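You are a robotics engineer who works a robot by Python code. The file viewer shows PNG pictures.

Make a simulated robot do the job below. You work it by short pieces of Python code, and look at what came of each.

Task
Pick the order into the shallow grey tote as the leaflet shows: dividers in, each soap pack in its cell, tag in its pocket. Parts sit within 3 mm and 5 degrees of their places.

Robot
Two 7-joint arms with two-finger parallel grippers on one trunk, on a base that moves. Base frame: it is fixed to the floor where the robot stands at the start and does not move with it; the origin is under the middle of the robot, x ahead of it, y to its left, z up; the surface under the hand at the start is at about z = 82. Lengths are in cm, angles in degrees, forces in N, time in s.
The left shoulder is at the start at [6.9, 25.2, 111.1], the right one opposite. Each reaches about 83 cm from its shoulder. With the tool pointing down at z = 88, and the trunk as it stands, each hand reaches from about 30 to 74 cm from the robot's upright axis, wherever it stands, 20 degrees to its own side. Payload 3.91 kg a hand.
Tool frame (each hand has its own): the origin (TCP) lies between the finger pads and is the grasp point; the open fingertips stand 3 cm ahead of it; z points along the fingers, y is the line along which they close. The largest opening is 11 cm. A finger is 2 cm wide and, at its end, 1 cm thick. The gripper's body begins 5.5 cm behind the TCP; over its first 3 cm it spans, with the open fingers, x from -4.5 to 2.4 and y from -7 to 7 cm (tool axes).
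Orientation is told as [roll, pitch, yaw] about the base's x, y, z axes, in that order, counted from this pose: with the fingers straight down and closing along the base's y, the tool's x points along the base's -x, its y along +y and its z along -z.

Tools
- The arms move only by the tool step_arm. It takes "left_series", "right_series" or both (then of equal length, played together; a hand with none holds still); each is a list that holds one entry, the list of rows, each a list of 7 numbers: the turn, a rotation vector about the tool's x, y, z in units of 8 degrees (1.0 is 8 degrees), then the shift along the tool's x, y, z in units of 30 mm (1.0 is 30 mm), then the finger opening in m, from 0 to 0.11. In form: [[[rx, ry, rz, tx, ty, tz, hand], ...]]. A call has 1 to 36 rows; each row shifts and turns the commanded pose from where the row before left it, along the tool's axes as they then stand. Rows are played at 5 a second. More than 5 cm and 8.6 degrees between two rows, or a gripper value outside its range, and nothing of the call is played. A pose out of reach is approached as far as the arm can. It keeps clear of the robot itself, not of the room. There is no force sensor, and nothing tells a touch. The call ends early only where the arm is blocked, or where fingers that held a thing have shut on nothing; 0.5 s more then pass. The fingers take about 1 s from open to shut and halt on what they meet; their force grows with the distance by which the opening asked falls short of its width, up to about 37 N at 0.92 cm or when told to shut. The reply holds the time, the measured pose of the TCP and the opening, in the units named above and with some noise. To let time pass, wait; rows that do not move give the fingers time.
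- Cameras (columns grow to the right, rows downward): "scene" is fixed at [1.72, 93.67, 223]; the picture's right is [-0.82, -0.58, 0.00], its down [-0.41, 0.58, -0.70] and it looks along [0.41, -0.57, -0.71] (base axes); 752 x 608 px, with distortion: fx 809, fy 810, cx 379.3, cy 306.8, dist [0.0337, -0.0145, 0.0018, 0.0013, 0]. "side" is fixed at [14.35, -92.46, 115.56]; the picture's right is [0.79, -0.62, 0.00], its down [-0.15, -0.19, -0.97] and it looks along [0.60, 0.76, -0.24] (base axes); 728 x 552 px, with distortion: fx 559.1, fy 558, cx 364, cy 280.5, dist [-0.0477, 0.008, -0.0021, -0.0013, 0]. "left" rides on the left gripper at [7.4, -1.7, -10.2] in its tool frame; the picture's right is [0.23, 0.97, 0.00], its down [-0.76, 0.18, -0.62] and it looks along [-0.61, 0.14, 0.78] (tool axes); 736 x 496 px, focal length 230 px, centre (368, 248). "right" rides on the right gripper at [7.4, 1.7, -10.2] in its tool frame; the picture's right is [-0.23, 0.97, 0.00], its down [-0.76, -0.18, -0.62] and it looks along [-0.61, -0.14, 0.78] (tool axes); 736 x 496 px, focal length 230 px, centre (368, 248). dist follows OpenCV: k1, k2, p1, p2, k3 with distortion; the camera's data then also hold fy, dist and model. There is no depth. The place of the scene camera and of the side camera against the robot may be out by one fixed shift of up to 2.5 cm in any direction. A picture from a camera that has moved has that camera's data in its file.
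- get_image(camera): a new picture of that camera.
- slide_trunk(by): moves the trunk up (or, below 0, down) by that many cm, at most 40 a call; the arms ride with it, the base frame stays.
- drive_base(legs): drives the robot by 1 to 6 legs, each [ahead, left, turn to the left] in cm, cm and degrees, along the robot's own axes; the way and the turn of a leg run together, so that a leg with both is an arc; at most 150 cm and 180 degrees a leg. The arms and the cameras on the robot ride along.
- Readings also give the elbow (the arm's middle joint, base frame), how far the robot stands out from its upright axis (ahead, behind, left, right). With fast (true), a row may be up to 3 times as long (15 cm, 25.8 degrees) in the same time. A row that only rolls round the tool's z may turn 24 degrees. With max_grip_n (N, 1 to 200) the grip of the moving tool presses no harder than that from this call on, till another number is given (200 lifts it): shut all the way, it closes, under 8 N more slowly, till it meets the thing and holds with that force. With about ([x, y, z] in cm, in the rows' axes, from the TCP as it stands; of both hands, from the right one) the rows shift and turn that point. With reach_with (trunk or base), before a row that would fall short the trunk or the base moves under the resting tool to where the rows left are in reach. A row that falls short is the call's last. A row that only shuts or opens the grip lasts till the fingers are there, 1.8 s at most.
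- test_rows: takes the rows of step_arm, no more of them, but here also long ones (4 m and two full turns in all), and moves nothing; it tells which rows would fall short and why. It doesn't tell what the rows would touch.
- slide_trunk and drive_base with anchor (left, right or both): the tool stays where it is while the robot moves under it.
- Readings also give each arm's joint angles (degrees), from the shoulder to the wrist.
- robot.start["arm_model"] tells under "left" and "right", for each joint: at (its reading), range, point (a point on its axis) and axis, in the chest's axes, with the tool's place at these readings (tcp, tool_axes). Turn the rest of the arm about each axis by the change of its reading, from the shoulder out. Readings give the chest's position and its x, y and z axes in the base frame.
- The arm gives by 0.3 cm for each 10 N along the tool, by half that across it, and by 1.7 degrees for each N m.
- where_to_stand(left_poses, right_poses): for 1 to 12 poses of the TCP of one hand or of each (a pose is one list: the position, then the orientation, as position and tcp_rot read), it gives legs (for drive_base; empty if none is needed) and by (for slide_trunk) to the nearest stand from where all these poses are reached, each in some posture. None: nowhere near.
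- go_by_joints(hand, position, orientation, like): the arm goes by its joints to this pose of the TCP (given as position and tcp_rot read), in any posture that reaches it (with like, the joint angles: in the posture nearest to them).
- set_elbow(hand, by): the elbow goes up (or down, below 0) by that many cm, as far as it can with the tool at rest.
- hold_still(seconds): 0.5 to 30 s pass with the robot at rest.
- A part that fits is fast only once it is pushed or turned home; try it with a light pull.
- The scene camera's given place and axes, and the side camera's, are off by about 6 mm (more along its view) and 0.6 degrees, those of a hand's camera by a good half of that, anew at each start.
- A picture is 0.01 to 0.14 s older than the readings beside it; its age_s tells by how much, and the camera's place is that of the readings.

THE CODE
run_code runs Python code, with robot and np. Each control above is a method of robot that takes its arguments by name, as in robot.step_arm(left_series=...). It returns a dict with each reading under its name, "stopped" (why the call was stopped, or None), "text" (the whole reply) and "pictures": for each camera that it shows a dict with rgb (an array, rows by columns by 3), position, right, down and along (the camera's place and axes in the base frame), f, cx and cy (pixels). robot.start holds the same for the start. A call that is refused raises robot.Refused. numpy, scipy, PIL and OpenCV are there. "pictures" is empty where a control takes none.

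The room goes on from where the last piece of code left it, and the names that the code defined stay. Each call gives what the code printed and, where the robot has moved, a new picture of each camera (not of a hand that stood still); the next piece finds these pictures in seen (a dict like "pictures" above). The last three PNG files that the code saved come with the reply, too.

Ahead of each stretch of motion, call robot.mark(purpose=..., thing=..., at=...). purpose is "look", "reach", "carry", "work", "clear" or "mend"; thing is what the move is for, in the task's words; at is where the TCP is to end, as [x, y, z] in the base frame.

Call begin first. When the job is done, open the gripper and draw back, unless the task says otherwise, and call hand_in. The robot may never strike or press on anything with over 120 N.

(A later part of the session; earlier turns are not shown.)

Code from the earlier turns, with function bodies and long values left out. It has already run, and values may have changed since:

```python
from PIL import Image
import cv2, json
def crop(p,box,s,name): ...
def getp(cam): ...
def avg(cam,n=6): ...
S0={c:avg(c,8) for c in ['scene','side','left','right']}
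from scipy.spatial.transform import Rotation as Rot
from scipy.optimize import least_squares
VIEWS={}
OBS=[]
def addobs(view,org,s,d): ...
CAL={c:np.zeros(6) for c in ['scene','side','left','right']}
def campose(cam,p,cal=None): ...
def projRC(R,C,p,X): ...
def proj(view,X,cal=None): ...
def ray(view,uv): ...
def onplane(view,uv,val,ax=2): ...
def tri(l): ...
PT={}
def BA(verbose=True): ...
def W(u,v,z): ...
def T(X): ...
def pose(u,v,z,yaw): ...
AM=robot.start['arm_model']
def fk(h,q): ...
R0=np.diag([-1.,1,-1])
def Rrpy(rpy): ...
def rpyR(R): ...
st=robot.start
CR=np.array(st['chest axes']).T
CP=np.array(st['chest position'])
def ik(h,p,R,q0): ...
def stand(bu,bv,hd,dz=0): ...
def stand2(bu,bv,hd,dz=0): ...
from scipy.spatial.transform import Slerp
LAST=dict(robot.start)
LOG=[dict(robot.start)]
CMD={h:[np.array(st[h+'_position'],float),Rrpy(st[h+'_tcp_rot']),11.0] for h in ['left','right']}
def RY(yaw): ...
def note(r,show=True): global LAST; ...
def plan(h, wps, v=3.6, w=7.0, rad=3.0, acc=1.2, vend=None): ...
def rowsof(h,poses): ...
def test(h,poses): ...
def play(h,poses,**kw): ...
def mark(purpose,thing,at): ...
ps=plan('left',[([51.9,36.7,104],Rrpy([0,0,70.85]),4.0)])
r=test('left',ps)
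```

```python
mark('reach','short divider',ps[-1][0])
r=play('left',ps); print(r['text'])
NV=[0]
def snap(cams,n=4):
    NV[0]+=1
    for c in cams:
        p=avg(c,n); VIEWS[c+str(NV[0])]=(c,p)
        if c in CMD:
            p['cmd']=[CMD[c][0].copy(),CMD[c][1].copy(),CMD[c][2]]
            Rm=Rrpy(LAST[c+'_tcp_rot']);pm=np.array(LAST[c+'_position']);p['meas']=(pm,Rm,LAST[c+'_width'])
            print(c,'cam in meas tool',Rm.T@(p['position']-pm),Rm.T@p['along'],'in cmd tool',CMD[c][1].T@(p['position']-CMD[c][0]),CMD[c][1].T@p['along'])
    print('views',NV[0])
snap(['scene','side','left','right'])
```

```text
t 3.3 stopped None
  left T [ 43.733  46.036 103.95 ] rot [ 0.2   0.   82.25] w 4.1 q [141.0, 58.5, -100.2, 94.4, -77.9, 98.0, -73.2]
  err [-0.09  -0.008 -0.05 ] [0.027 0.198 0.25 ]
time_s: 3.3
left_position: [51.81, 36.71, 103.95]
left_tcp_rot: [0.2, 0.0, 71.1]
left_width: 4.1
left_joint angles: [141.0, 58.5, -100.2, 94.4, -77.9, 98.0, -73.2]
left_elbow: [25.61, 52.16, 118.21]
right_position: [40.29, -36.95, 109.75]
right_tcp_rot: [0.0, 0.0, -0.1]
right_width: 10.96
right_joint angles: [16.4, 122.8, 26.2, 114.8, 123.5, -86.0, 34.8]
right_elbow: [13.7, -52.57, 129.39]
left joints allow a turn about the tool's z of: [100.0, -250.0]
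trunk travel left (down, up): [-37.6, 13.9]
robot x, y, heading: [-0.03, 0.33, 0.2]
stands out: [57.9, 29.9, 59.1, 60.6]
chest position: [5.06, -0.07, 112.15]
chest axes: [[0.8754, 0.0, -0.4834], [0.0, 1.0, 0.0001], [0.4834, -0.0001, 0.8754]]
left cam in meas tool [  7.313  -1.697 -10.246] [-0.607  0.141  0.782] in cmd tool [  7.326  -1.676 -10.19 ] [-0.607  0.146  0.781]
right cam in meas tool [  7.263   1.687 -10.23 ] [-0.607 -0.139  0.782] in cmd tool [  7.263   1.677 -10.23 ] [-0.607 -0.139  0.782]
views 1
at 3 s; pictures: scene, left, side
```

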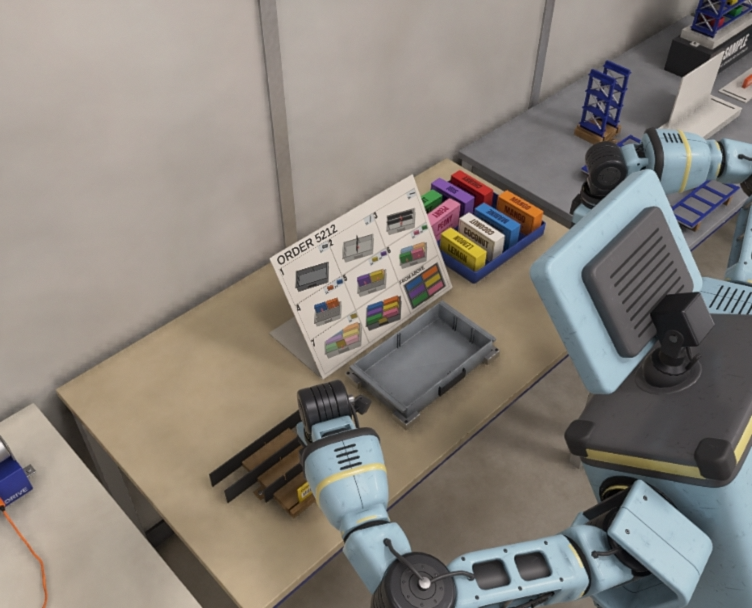

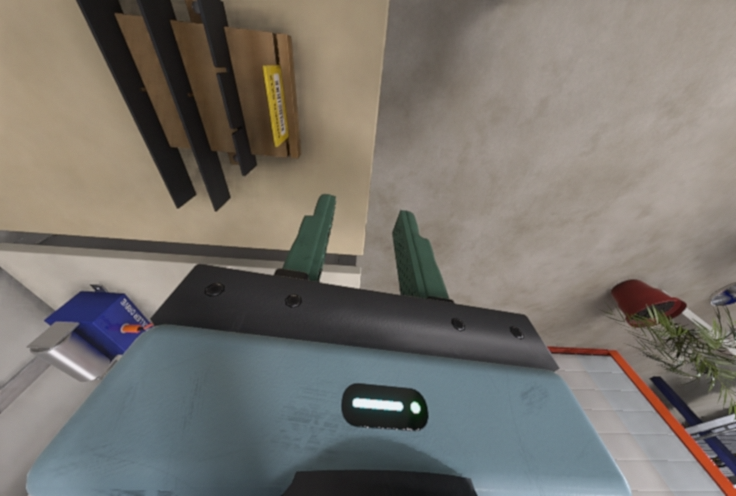

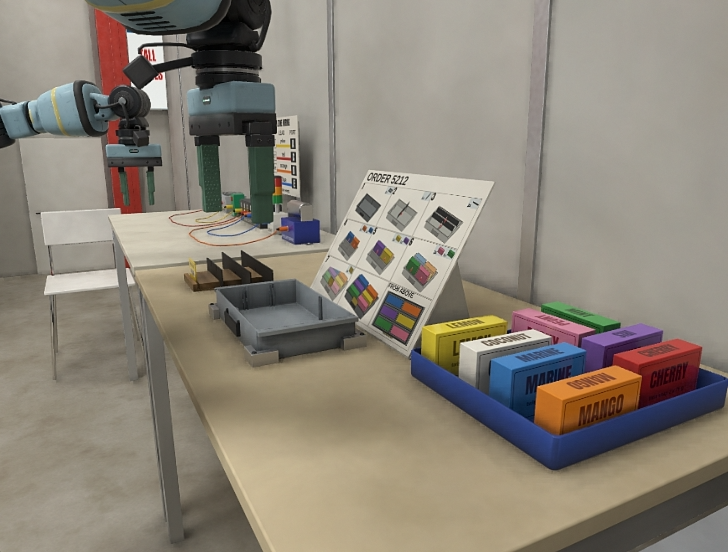

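```python
def cv(view,box,s,name,gam=1):
    a=VIEWS[view][1]['rgb']
    if gam!=1: a=(255*(a/255.)**gam).astype(np.uint8)
    crop(a,box,s,name)
cv('scene1',(340,295,505,435),9,'a.png')
cv('left1',(70,0,320,220),6,'b.png',.7)
cv('scene1',(400,160,560,310),8,'c.png')
```

```text
at 3 s; pictures: a.png, b.png, c.png
```

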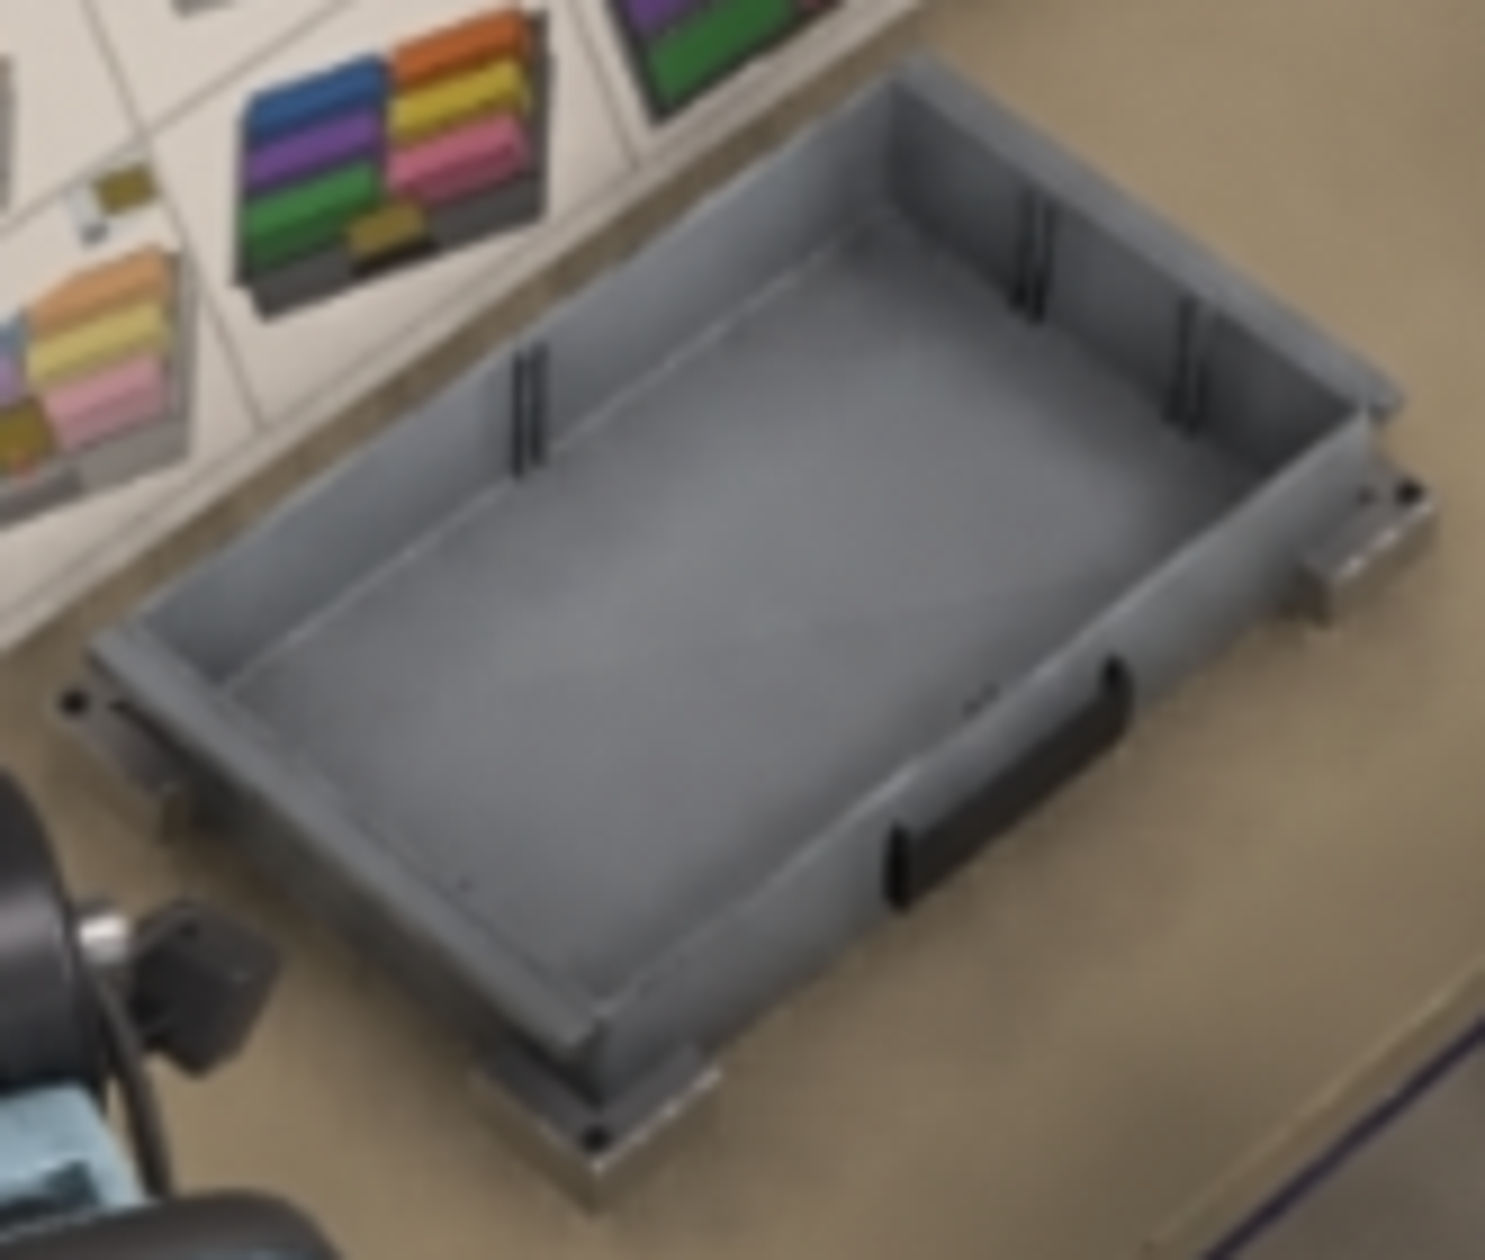

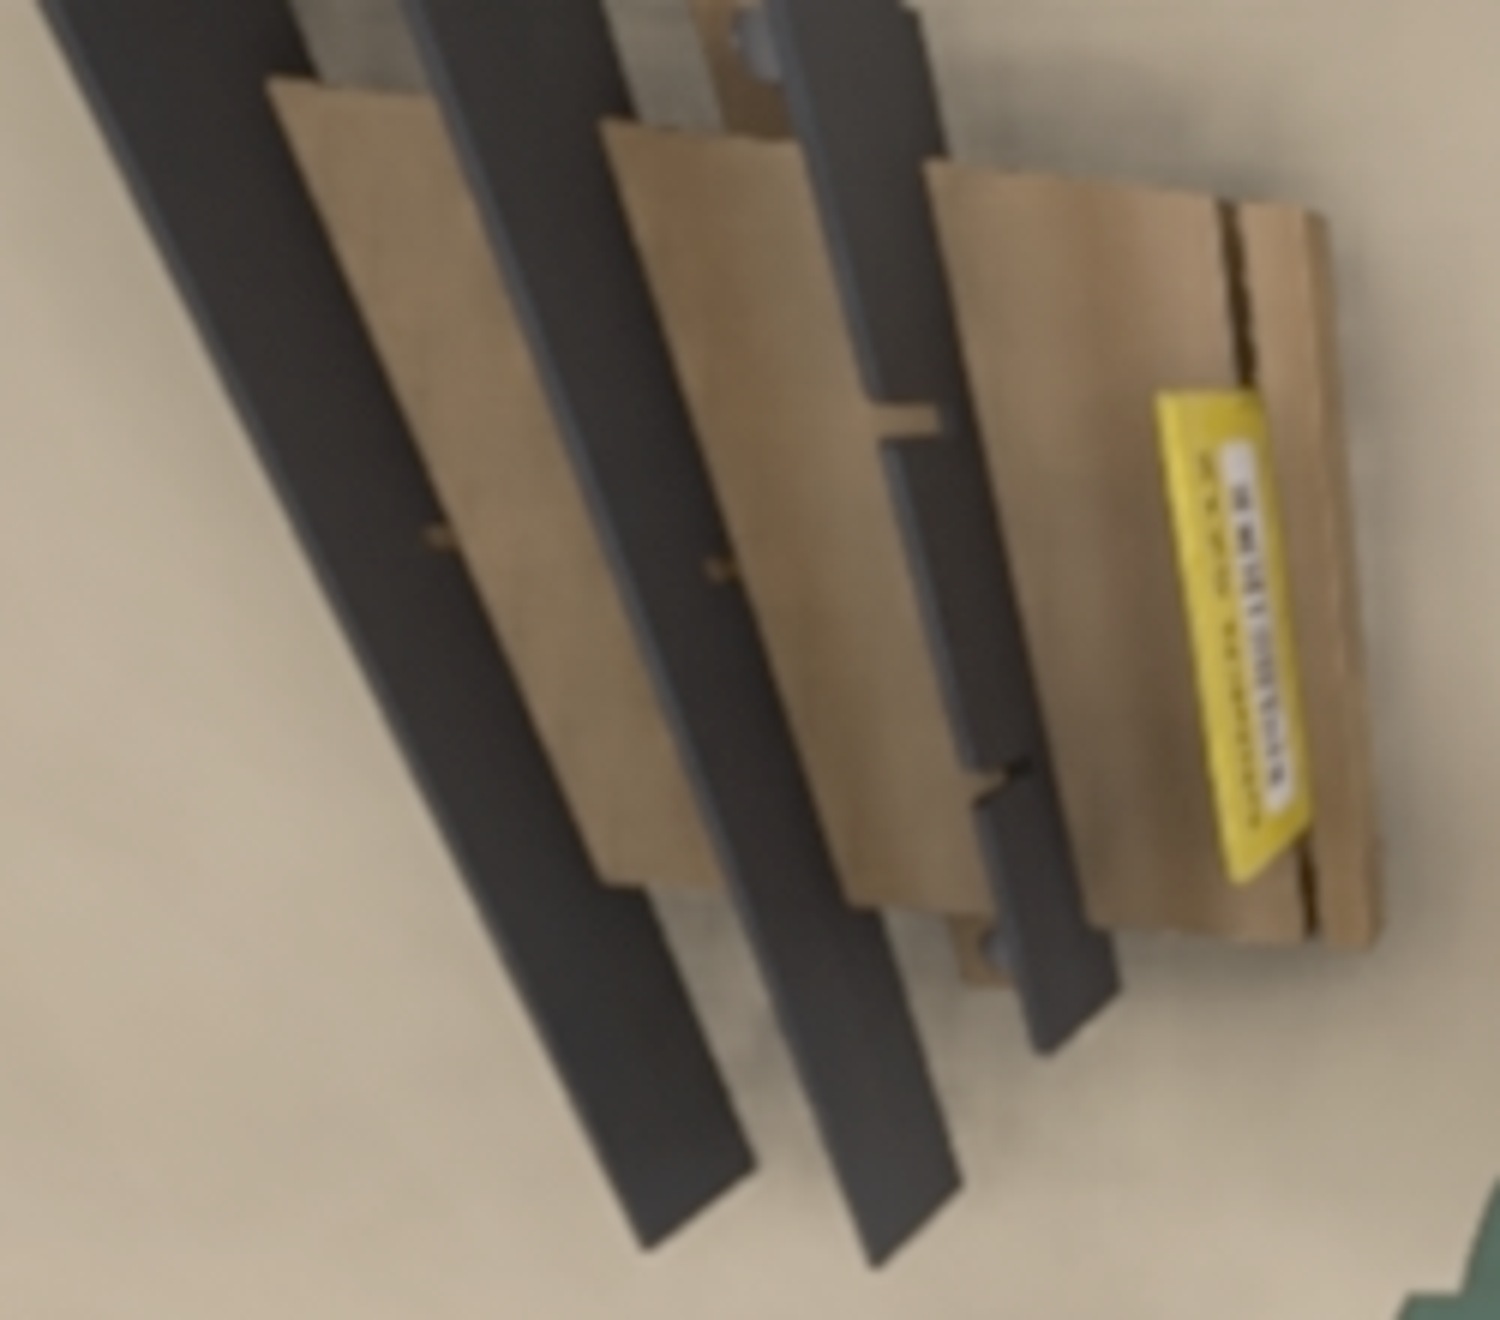

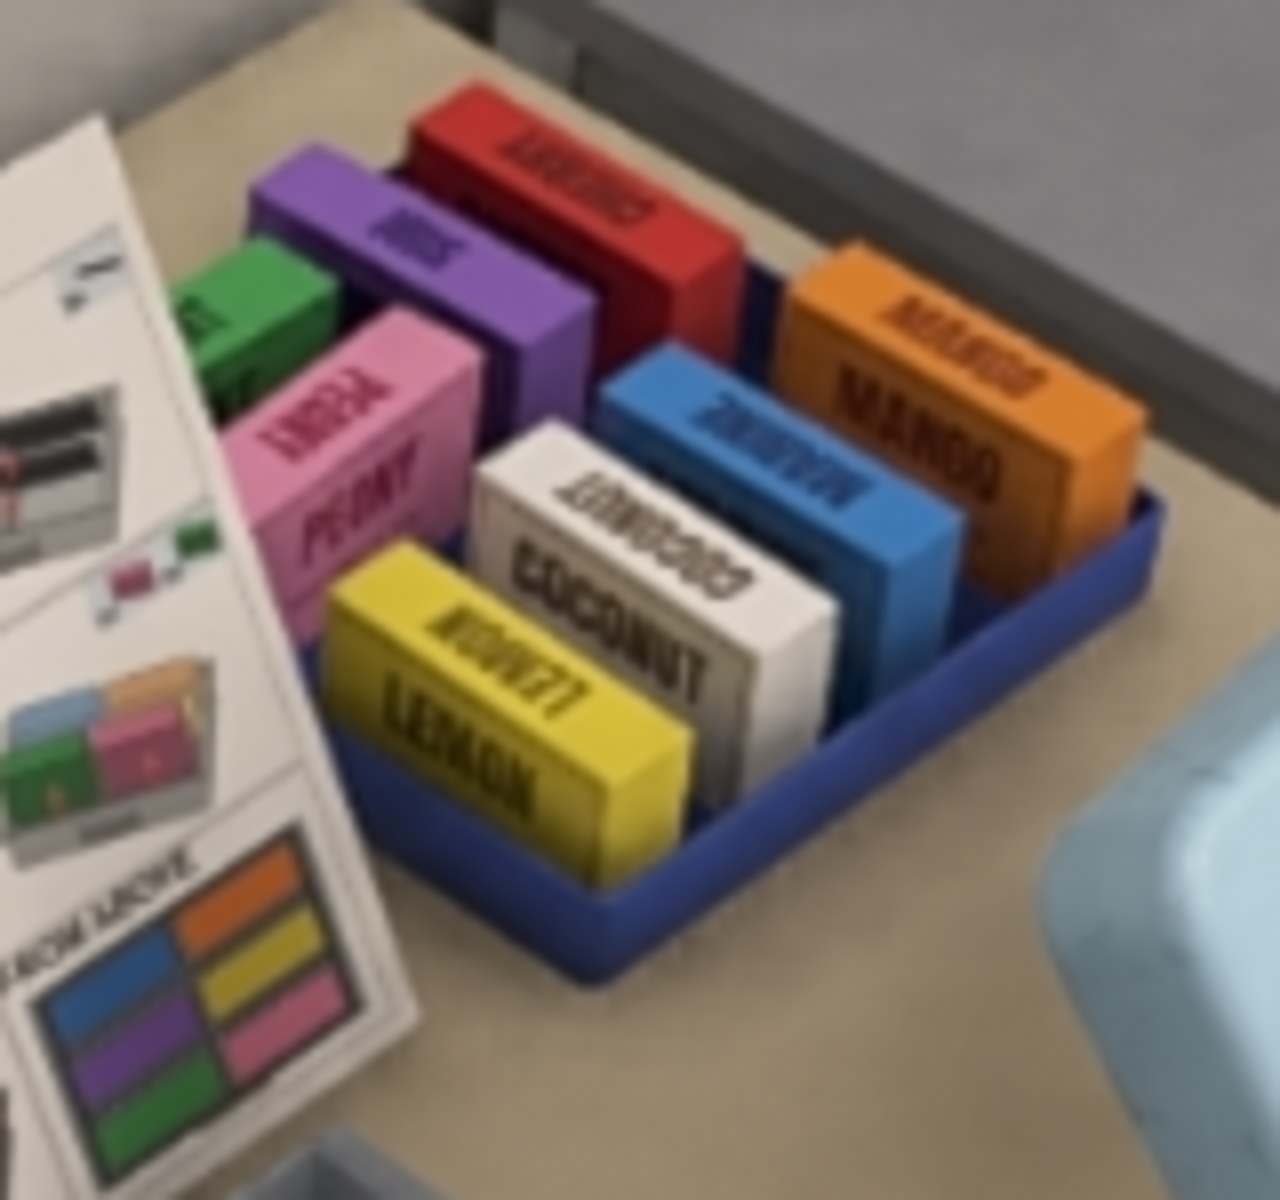

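```python
addobs('scene1',(340,295),9,dict(sFL=(594,1139)))
addobs('scene1',(400,160),8,dict(lem_nl=(610,785),lem_nr=(694,730),coc_nl=(757,655),coc_nr=(839,604),mar_nl=(886,563),mar_nr=(966,513)))
addobs('left1',(70,0),6,dict(L2tl=(645,1252),L1tl=(875,1270),Stl=(1043,1055),Ttl=(1238,884),Ttr=(1163,393)))
BA(False)
def over(view,segs,box,s,name,gam=1,pts=None,col=(255,0,0)):
    a=VIEWS[view][1]['rgb']
    if gam!=1: a=(255*(a/255.)**gam).astype(np.uint8)
    im=Image.fromarray(a).crop(box);im=np.array(im.resize((int(im.width*s),int(im.height*s)),Image.BICUBIC))
    cam,p=VIEWS[view];R,C=campose(cam,p)
    for A,B in segs:
        X=np.linspace(A,B,20);X=X[(X-C)@R[:,2]>1]
        if len(X)<2: continue
        q=(proj(view,X)-box[:2])*s-.5
        cv2.polylines(im,[np.round(q*16).astype(np.int32)],False,col,1,cv2.LINE_AA,4)
    if pts is not None:
        for q in (proj(view,np.array(pts))-box[:2])*s-.5: cv2.circle(im,tuple(int(x) for x in np.round(q*16)),48,(0,255,0),1,cv2.LINE_AA,4)
    Image.fromarray(im).save(name)
segs=[([x,-20,78],[x,20,78]) for x in (0,5,10,15,20)]
over('scene1',segs,(450,330,752,608),3,'a.png')
```

```text
{'scene': array([-0.306,  0.111,  0.006,  0.021,  0.919,  0.713]), 'side': array([ 0.061, -0.161,  0.322,  0.268,  1.409,  0.022]), 'left': array([-0.238,  0.011, -0.011,  0.172, -0.061, -0.388]), 'right': array([ 0.367, -0.025, -0.358,  0.024, -0.232,  0.031])} [ 0.032 -0.152 -1.288]
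left0 rms 0.37 []
left1 rms 0.16 []
right0 rms 0.24 []
scene0 rms 0.29 []
scene1 rms 0.28 []
side0 rms 0.24 []
at 3 s; pictures: a.png
```

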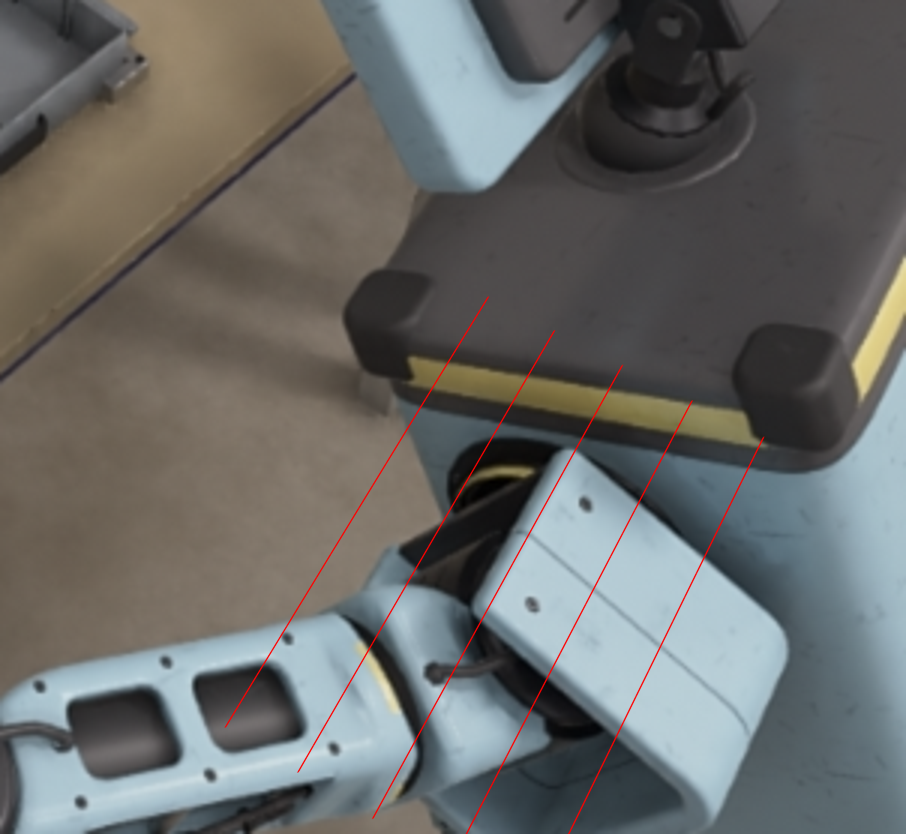

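```python
mark('reach','short divider',W(59,42.7,104))
r=note(robot.drive_base(legs=[[18.9,-14.4,8]])); print(r['text'])
for h in CMD: CMD[h][0]=np.array(r[h+'_position'],float);CMD[h][1]=Rrpy(r[h+'_tcp_rot'])
snap(['scene','side','left','right'])
```

```text
t 5.5 stopped None
  left T [ 58.609  42.649 104.02 ] rot [ 0.2  -0.1  90.15] w 4.1 q [141.1, 58.5, -100.2, 94.4, -77.9, 98.0, -73.2]
  right T [ 72.021 -30.672 109.73 ] rot [ 0.    0.   19.15] w 10.96 q [16.4, 122.8, 26.2, 114.8, 123.5, -86.0, 34.8]
time_s: 5.5
left_position: [65.75, 30.51, 104.02]
left_tcp_rot: [0.2, -0.1, 79.0]
left_width: 4.1
left_joint angles: [141.1, 58.5, -100.2, 94.4, -77.9, 98.0, -73.2]
left_elbow: [37.61, 41.94, 118.03]
right_position: [64.73, -44.02, 109.73]
right_tcp_rot: [0.0, 0.0, 8.0]
right_width: 10.96
right_joint angles: [16.4, 122.8, 26.2, 114.8, 123.5, -86.0, 34.8]
right_elbow: [40.31, -63.36, 129.1]
trunk travel left (down, up): [-37.6, 13.9]
robot x, y, heading: [19.61, -13.02, 8.1]
stands out: [58.0, 29.9, 59.1, 60.6]
chest position: [24.63, -12.33, 112.06]
chest axes: [[0.8667, 0.1216, -0.4838], [-0.1388, 0.9903, 0.0003], [0.4791, 0.0668, 0.8752]]
left cam in meas tool [  7.401  -1.783 -10.229] [-0.607  0.141  0.782] in cmd tool [  7.401  -1.783 -10.229] [-0.607  0.141  0.782]
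right cam in meas tool [  7.47    1.747 -10.3  ] [-0.607 -0.142  0.782] in cmd tool [  7.47    1.747 -10.3  ] [-0.607 -0.142  0.782]
views 2
at 6 s; pictures: scene, right, left, side
```

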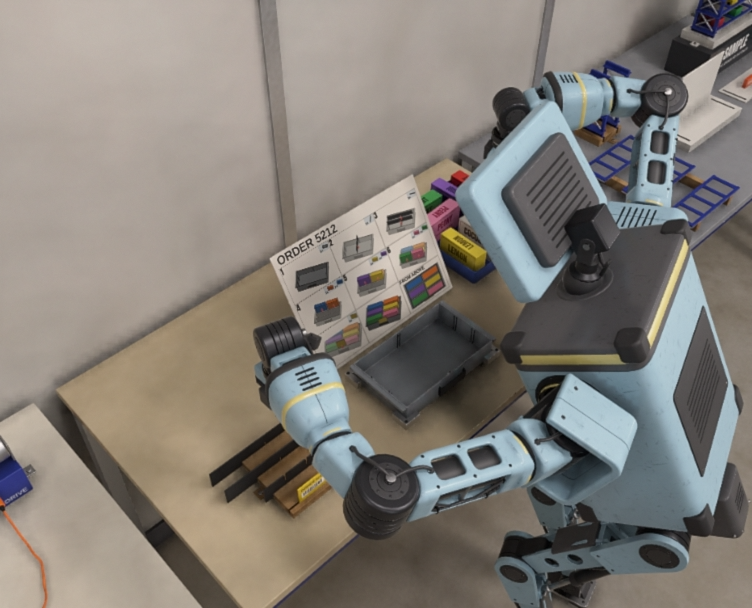

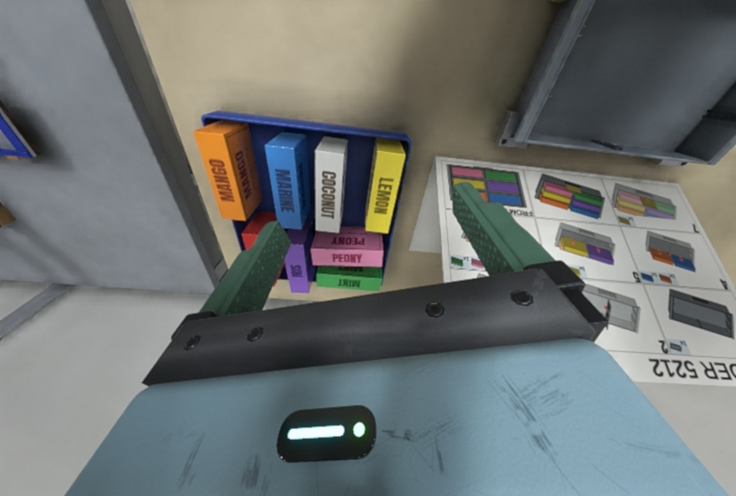

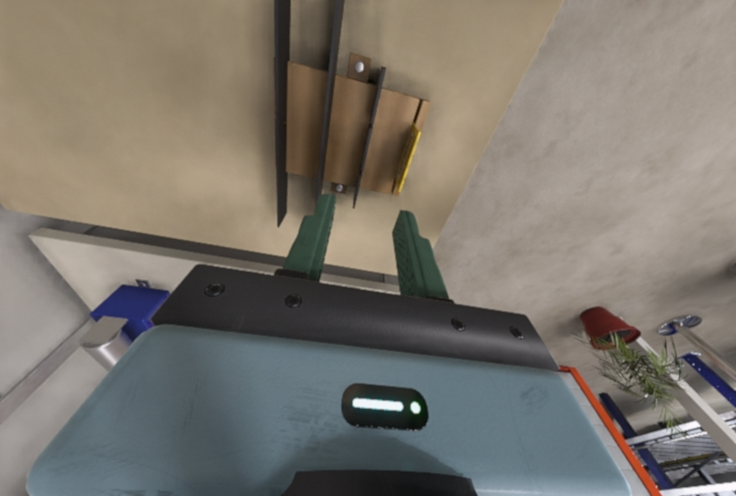

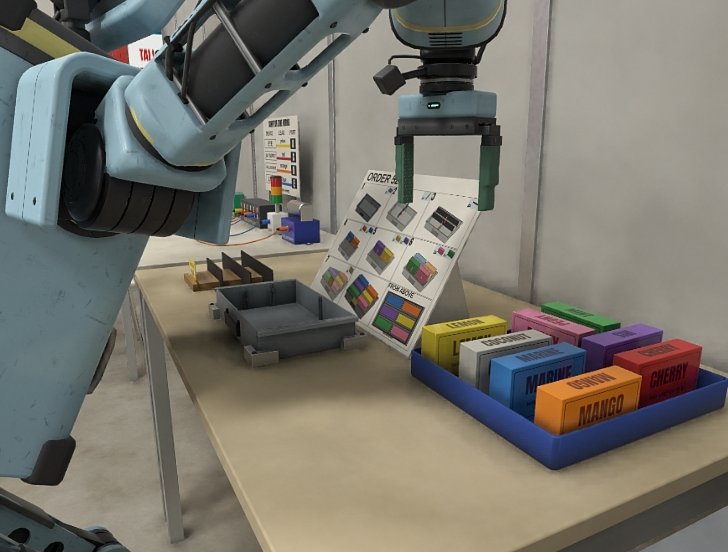

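```python
for v,r in [('right0',LOG[0]),('right1',LOG[1]),('right2',LOG[2]),('left1',LOG[1]),('left2',LOG[2])]:
    p=VIEWS[v][1];cr=np.array(r['chest axes']);h=VIEWS[v][0]
    print(v,cr@(p['position']-r['chest position']),cr@p['along']*100,cr@p['right']*100,cr@(np.array(r[h+'_position'])-r['chest position']))
cv('left2',(260,30,450,235),7,'a.png',.7)
cv('right2',(185,105,425,305),6,'b.png')
cv('right2',(490,0,736,175),6,'c.png',.7)
```

```text
right0 [ 20.7   -35.18   20.391] [ 90.937 -14.06  -39.136] [19.882 97.36  11.222] [ 31.992 -36.88   14.942]
right1 [ 20.7   -35.179  20.379] [ 90.94  -14.058 -39.135] [19.874 97.36  11.228] [ 32.001 -36.88   14.933]
right2 [ 20.508 -35.202  20.456] [ 90.955 -14.197 -39.051] [19.875 97.394 10.888] [ 32.028 -36.949  15.056]
left1 [39.3   29.3   24.029] [ 43.108  62.112 -65.452] [-87.164   9.91  -48.008] [44.889 36.779 15.417]
left2 [39.191 29.11  24.129] [ 43.22   62.182 -65.306] [-87.162  10.236 -47.929] [44.738 36.715 15.526]
at 6 s; pictures: a.png, b.png, c.png
```

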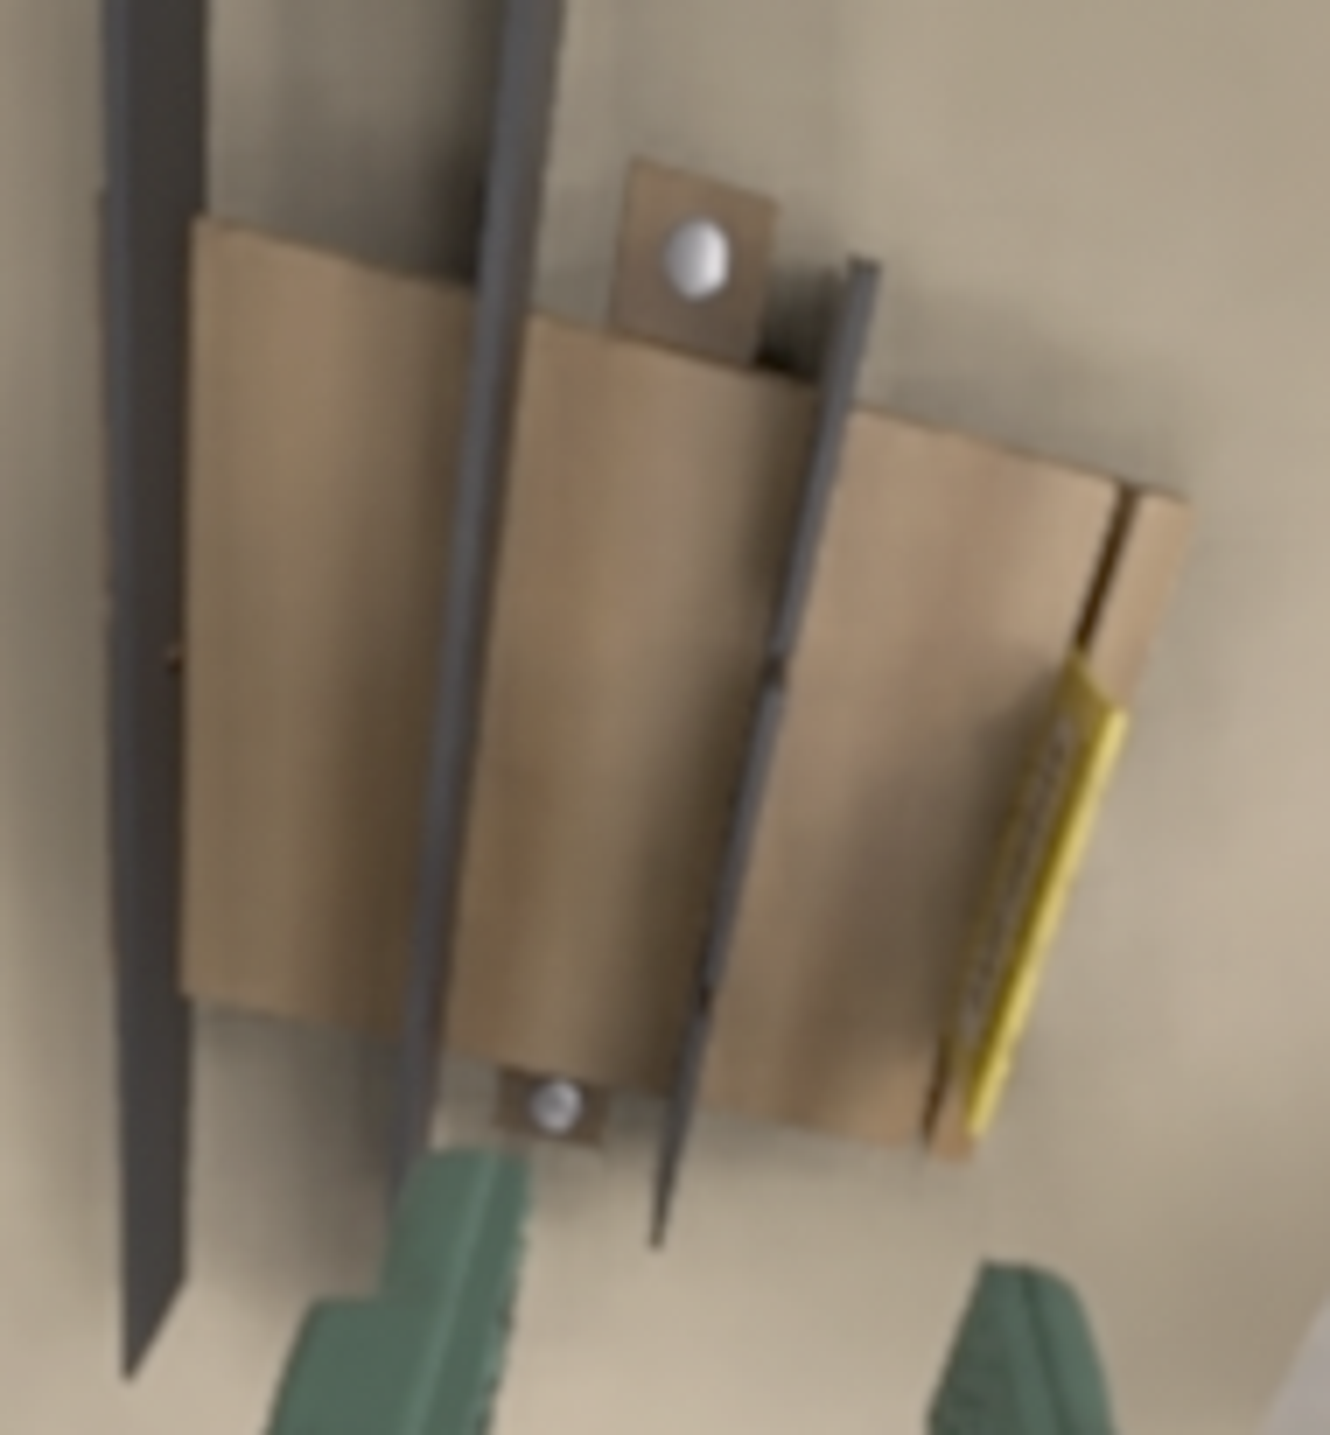

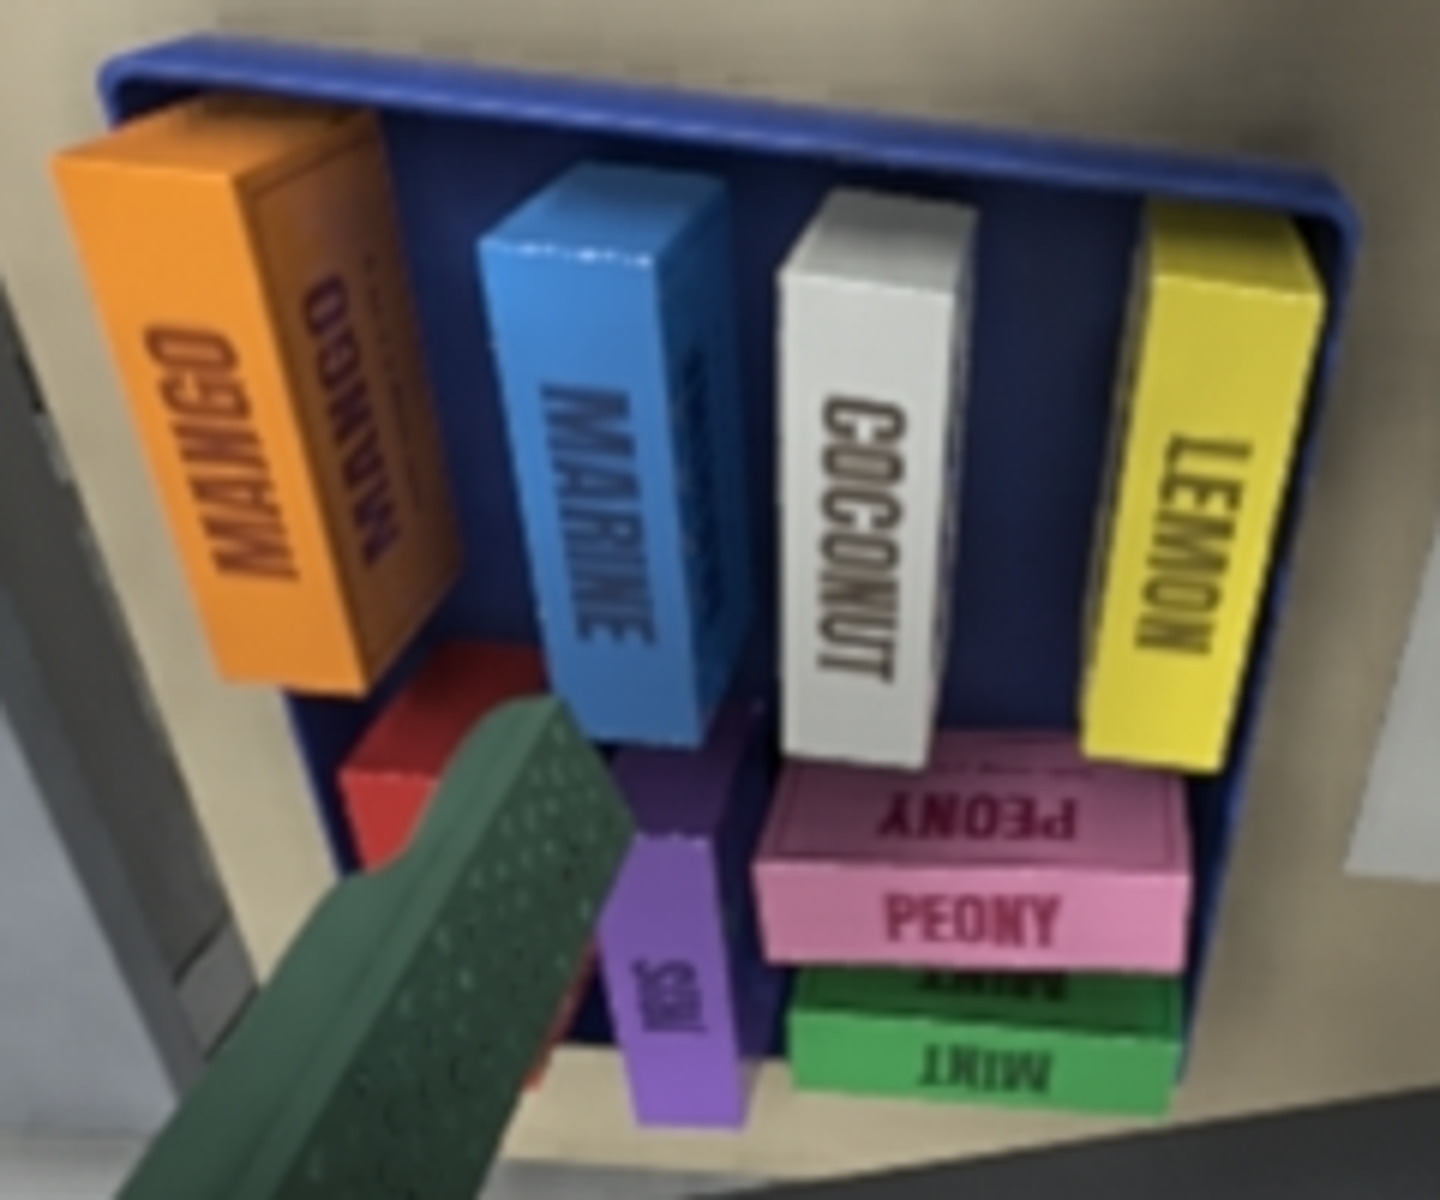

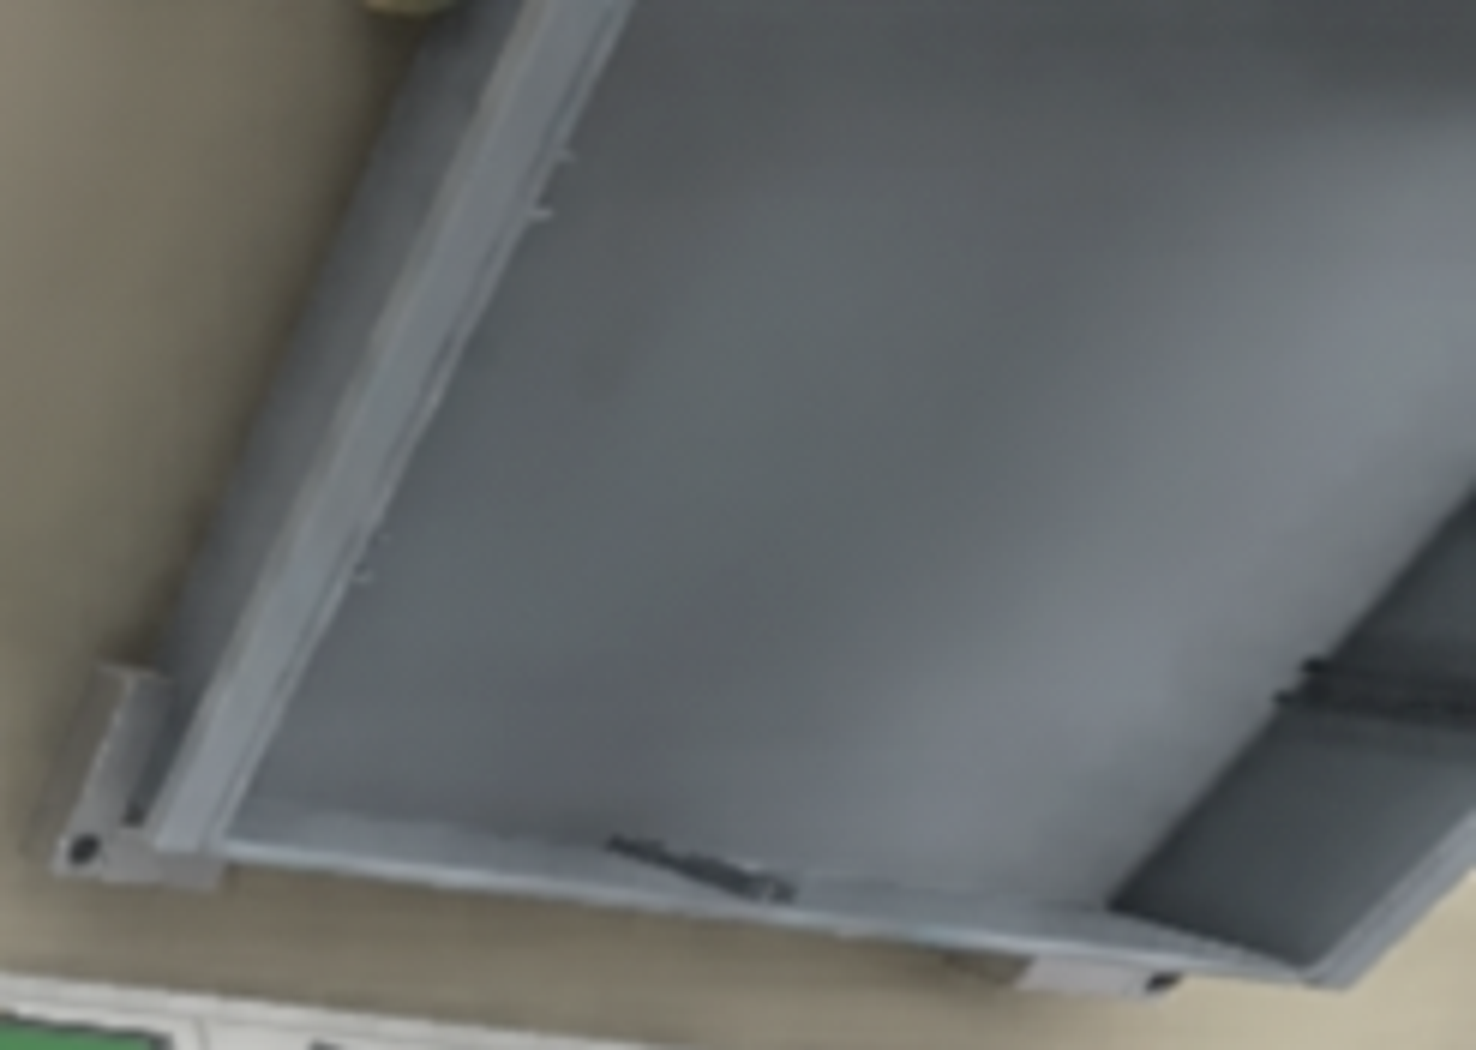

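```python
def mount(h):
    s=1 if h=='left' else -1; a=np.radians(13.2)*s; e=np.arccos(0.7823)
    r=np.array([np.sin(a),np.cos(a),0]); al=np.array([-np.sin(e)*np.cos(a),np.sin(e)*np.sin(a),np.cos(e)])
    return np.array([r,np.cross(al,r),al]).T,np.array([7.38,-1.73*s,-10.23])
MNT={h:mount(h) for h in CMD}
for h in CMD: VIEWS[h+'0'][1]['meas']=(np.array(st[h+'_position']),Rrpy(st[h+'_tcp_rot']),11)
def tool0(cam,p):
    if 'tool' not in p:
        R=np.array([p['right'],p['down'],p['along']]).T;Rm,tm=MNT[cam]
        Rt=Rot.from_matrix([R@Rm.T,p['meas'][1]]).mean().as_matrix()
        p['tool']=((p['position']-Rt@tm+p['meas'][0])/2,Rt);p['d']=np.zeros(6)
    return p['tool']
def toolpose(view):
    cam,p=VIEWS[view];return _tp(cam,p)
def _tp(cam,p):
    t,R=tool0(cam,p);d=p['d']
    return t+d[3:],Rot.from_rotvec(np.radians(d[:3])).as_matrix()@R
def campose(cam,p,cal=None):
    cal=(cal or CAL)[cam]
    if cam in MNT:
        t,Rt=_tp(cam,p);R=Rt@MNT[cam][0];C=t+Rt@MNT[cam][1]
    else:
        R=np.array([p['right'],p['down'],p['along']]).T;u,_,vt=np.linalg.svd(R); R=u@vt;C=p['position']
    return R@Rot.from_rotvec(np.radians(cal[:3])).as_matrix(), C+R@cal[3:6]
def BA(show=None):
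    names=sorted({o[1] for o in OBS if len({(q[0] if VIEWS[q[0]][0] in MNT else VIEWS[q[0]][0]) for q in OBS if q[1]==o[1]})>=2})
    obs=[o for o in OBS if o[1] in names]; cams=list(CAL)
    X0=np.array([tri([(o[0],o[2]) for o in obs if o[1]==n]) for n in names])
    vs=sorted({o[0] for o in obs}); hv=[v for v in vs if VIEWS[v][0] in MNT]; n0=27+6*len(hv)
    by={v:([names.index(o[1]) for o in obs if o[0]==v],np.array([o[2] for o in obs if o[0]==v])) for v in vs}
    def res(x,raw=False):
        cal={c:x[6*i:6*i+6] for i,c in enumerate(cams)}; sh=x[24:27]; X=x[n0:].reshape(-1,3)
        for i,v in enumerate(hv): VIEWS[v][1]['d']=x[27+6*i:33+6*i].copy()
        rr={v:proj(v,X[by[v][0]],cal)-by[v][1] for v in vs}
        if raw: return rr
        r=[q.ravel()/0.4 for q in rr.values()]
        for c in cams:
            if c in('scene','side'):
                p=S0[c];R=np.array([p['right'],p['down'],p['along']])
                r+= [cal[c][:3]/0.4,(cal[c][3:]-R@sh)/np.array([.4,.4,.7])]
            else: r+=[cal[c][:3]/0.25,cal[c][3:]/0.22]
        r.append(sh/1.2); r.append((x[27:n0].reshape(-1,6)/[.08,.08,.08,.05,.05,.05]).ravel())
        r+=[f(cal,dict(zip(names,X))) for f in EXTRA.values()]
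        return np.concatenate(r)
    x0=np.concatenate([np.concatenate([CAL[c] for c in cams]),np.zeros(n0-24),X0.ravel()])
    s=least_squares(res,x0,loss='soft_l1',f_scale=2,max_nfev=15)
    for i,c in enumerate(cams): CAL[c]=s.x[6*i:6*i+6]
    for n,X in zip(names,s.x[n0:].reshape(-1,3)): PT[n]=X
    rr=res(s.x,True); sd=np.sqrt(np.diag(np.linalg.inv(s.jac.T@s.jac)))
    for i,c in enumerate(cams): print(c,CAL[c],'+-',sd[6*i:6*i+6])
    for v in vs:
        e=np.linalg.norm(rr[v],axis=1); print(v,'rms',np.sqrt(np.mean(e**2)).round(2),VIEWS[v][1].get('d',''),[(names[i],q.round(1)) for i,q,ee in zip(by[v][0],rr[v],e) if ee>.9])
    for i,n in enumerate(names):
        if show and show(n): print(n,T(PT[n]),sd[n0+3*i:n0+3*i+3])
EXTRA={}
addobs('left2',(260,30),7,dict(L2tl=(129,1381),Stl=(656,1249),Str=(866,260),Ttl=(974,1136),Ttr=(1119,710),rR=(697,259),rL=(556,1105),w1=(195,214),w2=(180,994),w3=(1191,502),w4=(968,1162),w5=(530,311)))
addobs('left1',(70,0),6,dict(w1=(267,77),w2=(603,882),w3=(1310,208),w4=(1368,952),w5=(600,118)))
addobs('scene0',(195,385),8,dict(w1=(752,342),w2=(375,617),w3=(1160,728),w4=(783,1036),w5=(877,461),rL=(525,862)))
addobs('right2',(185,105),6,dict(man_nr=(53,158),man_nl=(230,177),man_fl=(366,696),man_fr=(224,682),mar_nr=(479,240),mar_nl=(654,263),mar_fl=(699,748),coc_nr=(779,272),coc_nl=(951,294),coc_fl=(924,768),coc_fr=(783,751),lem_nr=(1146,270),lem_nl=(1325,294),lem_fl=(1221,772),lem_fr=(1083,752),che_nr=(340,771),iri_nl=(706,838),iri_fl=(744,1129),iri_fr=(639,1124),peo_nr=(753,860),peo_nl=(1191,876),peo_fl=(1185,974),peo_fr=(765,961),min_nr=(789,1010),min_nl=(1179,1039),min_fl=(1167,1117),min_fr=(796,1087)))
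addobs('right2',(490,0),6,dict(sBR=(84,850),fBL=(1108,906)))
BA(lambda n:True)
```

```text
scene [-0.188  0.109  0.09   0.206  1.06   1.016] +- [0.125 0.132 0.123 0.412 0.418 0.399]
side [ 0.129 -0.1    0.166  0.172  1.307  0.082] +- [0.132 0.117 0.144 0.247 0.287 0.28 ]
left [-0.22  -0.082  0.035  0.126 -0.072 -0.529] +- [0.149 0.121 0.113 0.118 0.154 0.176]
right [ 0.306  0.022 -0.118 -0.005 -0.209  0.083] +- [0.176 0.132 0.116 0.16  0.176 0.18 ]
left0 rms 0.46 [ 0.014 -0.037  0.018 -0.     0.015  0.017] [('che_fl', array([-0.2,  1. ]))]
left1 rms 0.29 [-0.027 -0.004 -0.011 -0.009 -0.033  0.009] []
left2 rms 0.2 [ 0.011 -0.005 -0.017  0.014  0.015 -0.015] []
right0 rms 0.31 [-0.027  0.005  0.087 -0.005  0.003  0.005] []
right2 rms 0.48 [ 0.024  0.021 -0.072  0.001 -0.002 -0.015] [('lem_fl', array([-0.6, -0.7]))]
scene0 rms 0.35  [('w3', array([0.3, 0.9]))]
scene1 rms 0.25  []
side0 rms 0.32  []
L1br [63.772 29.452 82.358] [0.132 0.114 0.233]
L1tl [63.694 55.959 86.681] [0.143 0.116 0.241]
L1tr [63.738 29.437 86.624] [0.123 0.108 0.223]
L2br [68.819 29.46  82.325] [0.141 0.117 0.236]
L2tl [68.724 55.936 86.715] [0.144 0.119 0.236]
L2tr [68.794 29.421 86.539] [0.131 0.114 0.226]
Sbr [58.631 34.935 82.482] [0.145 0.111 0.275]
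Stl [58.697 50.514 86.524] [0.12  0.103 0.234]
Str [58.775 34.879 86.613] [0.114 0.093 0.232]
Ttl [53.697 46.24  87.873] [0.11  0.094 0.234]
Ttr [53.721 39.159 87.876] [0.108 0.088 0.225]
che_fl [ 99.483 -46.043  89.31 ] [0.222 0.224 0.251]
che_fr [ 99.478 -49.42   89.328] [0.225 0.229 0.25 ]
che_nl [ 87.464 -45.787  89.306] [0.199 0.208 0.237]
che_nr [ 87.381 -49.399  89.317] [0.202 0.215 0.24 ]
coc_fl [ 85.594 -34.048  89.328] [0.181 0.185 0.231]
coc_fr [ 85.453 -37.546  89.363] [0.184 0.191 0.232]
coc_nl [ 73.424 -33.668  89.285] [0.161 0.171 0.223]
coc_nr [ 73.279 -37.279  89.317] [0.164 0.177 0.224]
fBL [69.592 17.018 82.239] [0.136 0.144 0.23 ]
iri_fl [100.765 -39.485  89.36 ] [0.216 0.212 0.248]
iri_fr [100.899 -42.935  89.358] [0.22  0.219 0.25 ]
iri_nl [ 88.634 -39.817  89.341] [0.191 0.198 0.236]
iri_nr [ 88.755 -43.305  89.315] [0.198 0.205 0.237]
lem_fl [ 84.796 -26.151  89.352] [0.173 0.172 0.23 ]
lem_fr [ 84.7   -29.711  89.357] [0.175 0.176 0.229]
lem_nl [ 72.612 -25.813  89.282] [0.152 0.157 0.22 ]
lem_nr [ 72.489 -29.545  89.289] [0.155 0.164 0.222]
man_fl [ 84.934 -48.28   89.292] [0.196 0.21  0.237]
man_fr [ 84.818 -51.738  89.347] [0.199 0.217 0.238]
man_nl [ 72.633 -48.293  89.298] [0.178 0.2   0.228]
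man_nr [ 72.653 -51.782  89.226] [0.183 0.207 0.229]
mar_fl [ 85.437 -39.871  89.423] [0.187 0.195 0.234]
mar_fr [ 85.455 -43.336  89.393] [0.192 0.202 0.234]
mar_nl [ 73.391 -39.903  89.325] [0.168 0.182 0.224]
mar_nr [ 73.3   -43.476  89.31 ] [0.173 0.19  0.228]
min_fl [ 98.849 -25.631  89.356] [0.251 0.198 0.257]
min_fr [ 98.646 -37.734  89.292] [0.21  0.206 0.245]
min_nl [ 95.016 -25.728  89.393] [0.225 0.19  0.249]
min_nr [ 95.048 -37.759  89.422] [0.202 0.201 0.241]
peo_fl [ 92.205 -26.071  89.358] [0.194 0.182 0.238]
peo_fr [ 92.925 -38.306  89.398] [0.2   0.203 0.24 ]
peo_nl [ 88.53  -26.339  89.316] [0.182 0.175 0.233]
peo_nr [ 89.349 -38.536  89.419] [0.192 0.197 0.237]
rL [61.136 49.966 82.342] [0.127 0.111 0.258]
rR [61.12  35.472 82.205] [0.12  0.096 0.239]
sBR [ 70.773 -10.918  83.852] [0.148 0.155 0.232]
sFL [52.691 18.024 83.83 ] [0.106 0.104 0.217]
sFR [ 52.684 -10.907  83.84 ] [0.121 0.126 0.218]
w1 [68.488 36.658 83.665] [0.136 0.102 0.249]
w2 [68.581 48.763 83.607] [0.142 0.109 0.249]
w3 [52.51  36.671 83.302] [0.11  0.087 0.259]
w4 [52.548 48.748 83.488] [0.113 0.098 0.249]
w5 [63.475 36.656 83.667] [0.124 0.096 0.246]
at 6 s; pictures: none, as the robot has not moved
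```

```python
def fingsegs(view,w=None):
    t,R=toolpose(view);w=w or VIEWS[view][1]['meas'][2];S=[]
    for s in(-1,1):
        c=[np.array(q) for q in[(1,s*w/2,3),(-1,s*w/2,3),(1,s*(w/2+1),3),(1,s*w/2,-3),(-1,s*w/2,-3),(1,s*(w/2+1),0)]]
        S+=[(t+R@c[i],t+R@c[j]) for i,j in[(0,1),(0,2),(0,3),(1,4),(2,5)]]
    S.append((t+R@[2.4,-7,-5.5],t+R@[2.4,7,-5.5]))
    return S
over('left2',fingsegs('left2',4.0),(260,180,470,320),7,'a.png',.7)
over('left0',fingsegs('left0'),(140,170,560,340),3.5,'b.png',.7)
over('side2',fingsegs('right2'),(360,40,520,220),7,'c.png',.7)
```

```text
at 6 s; pictures: a.png, b.png, c.png
```

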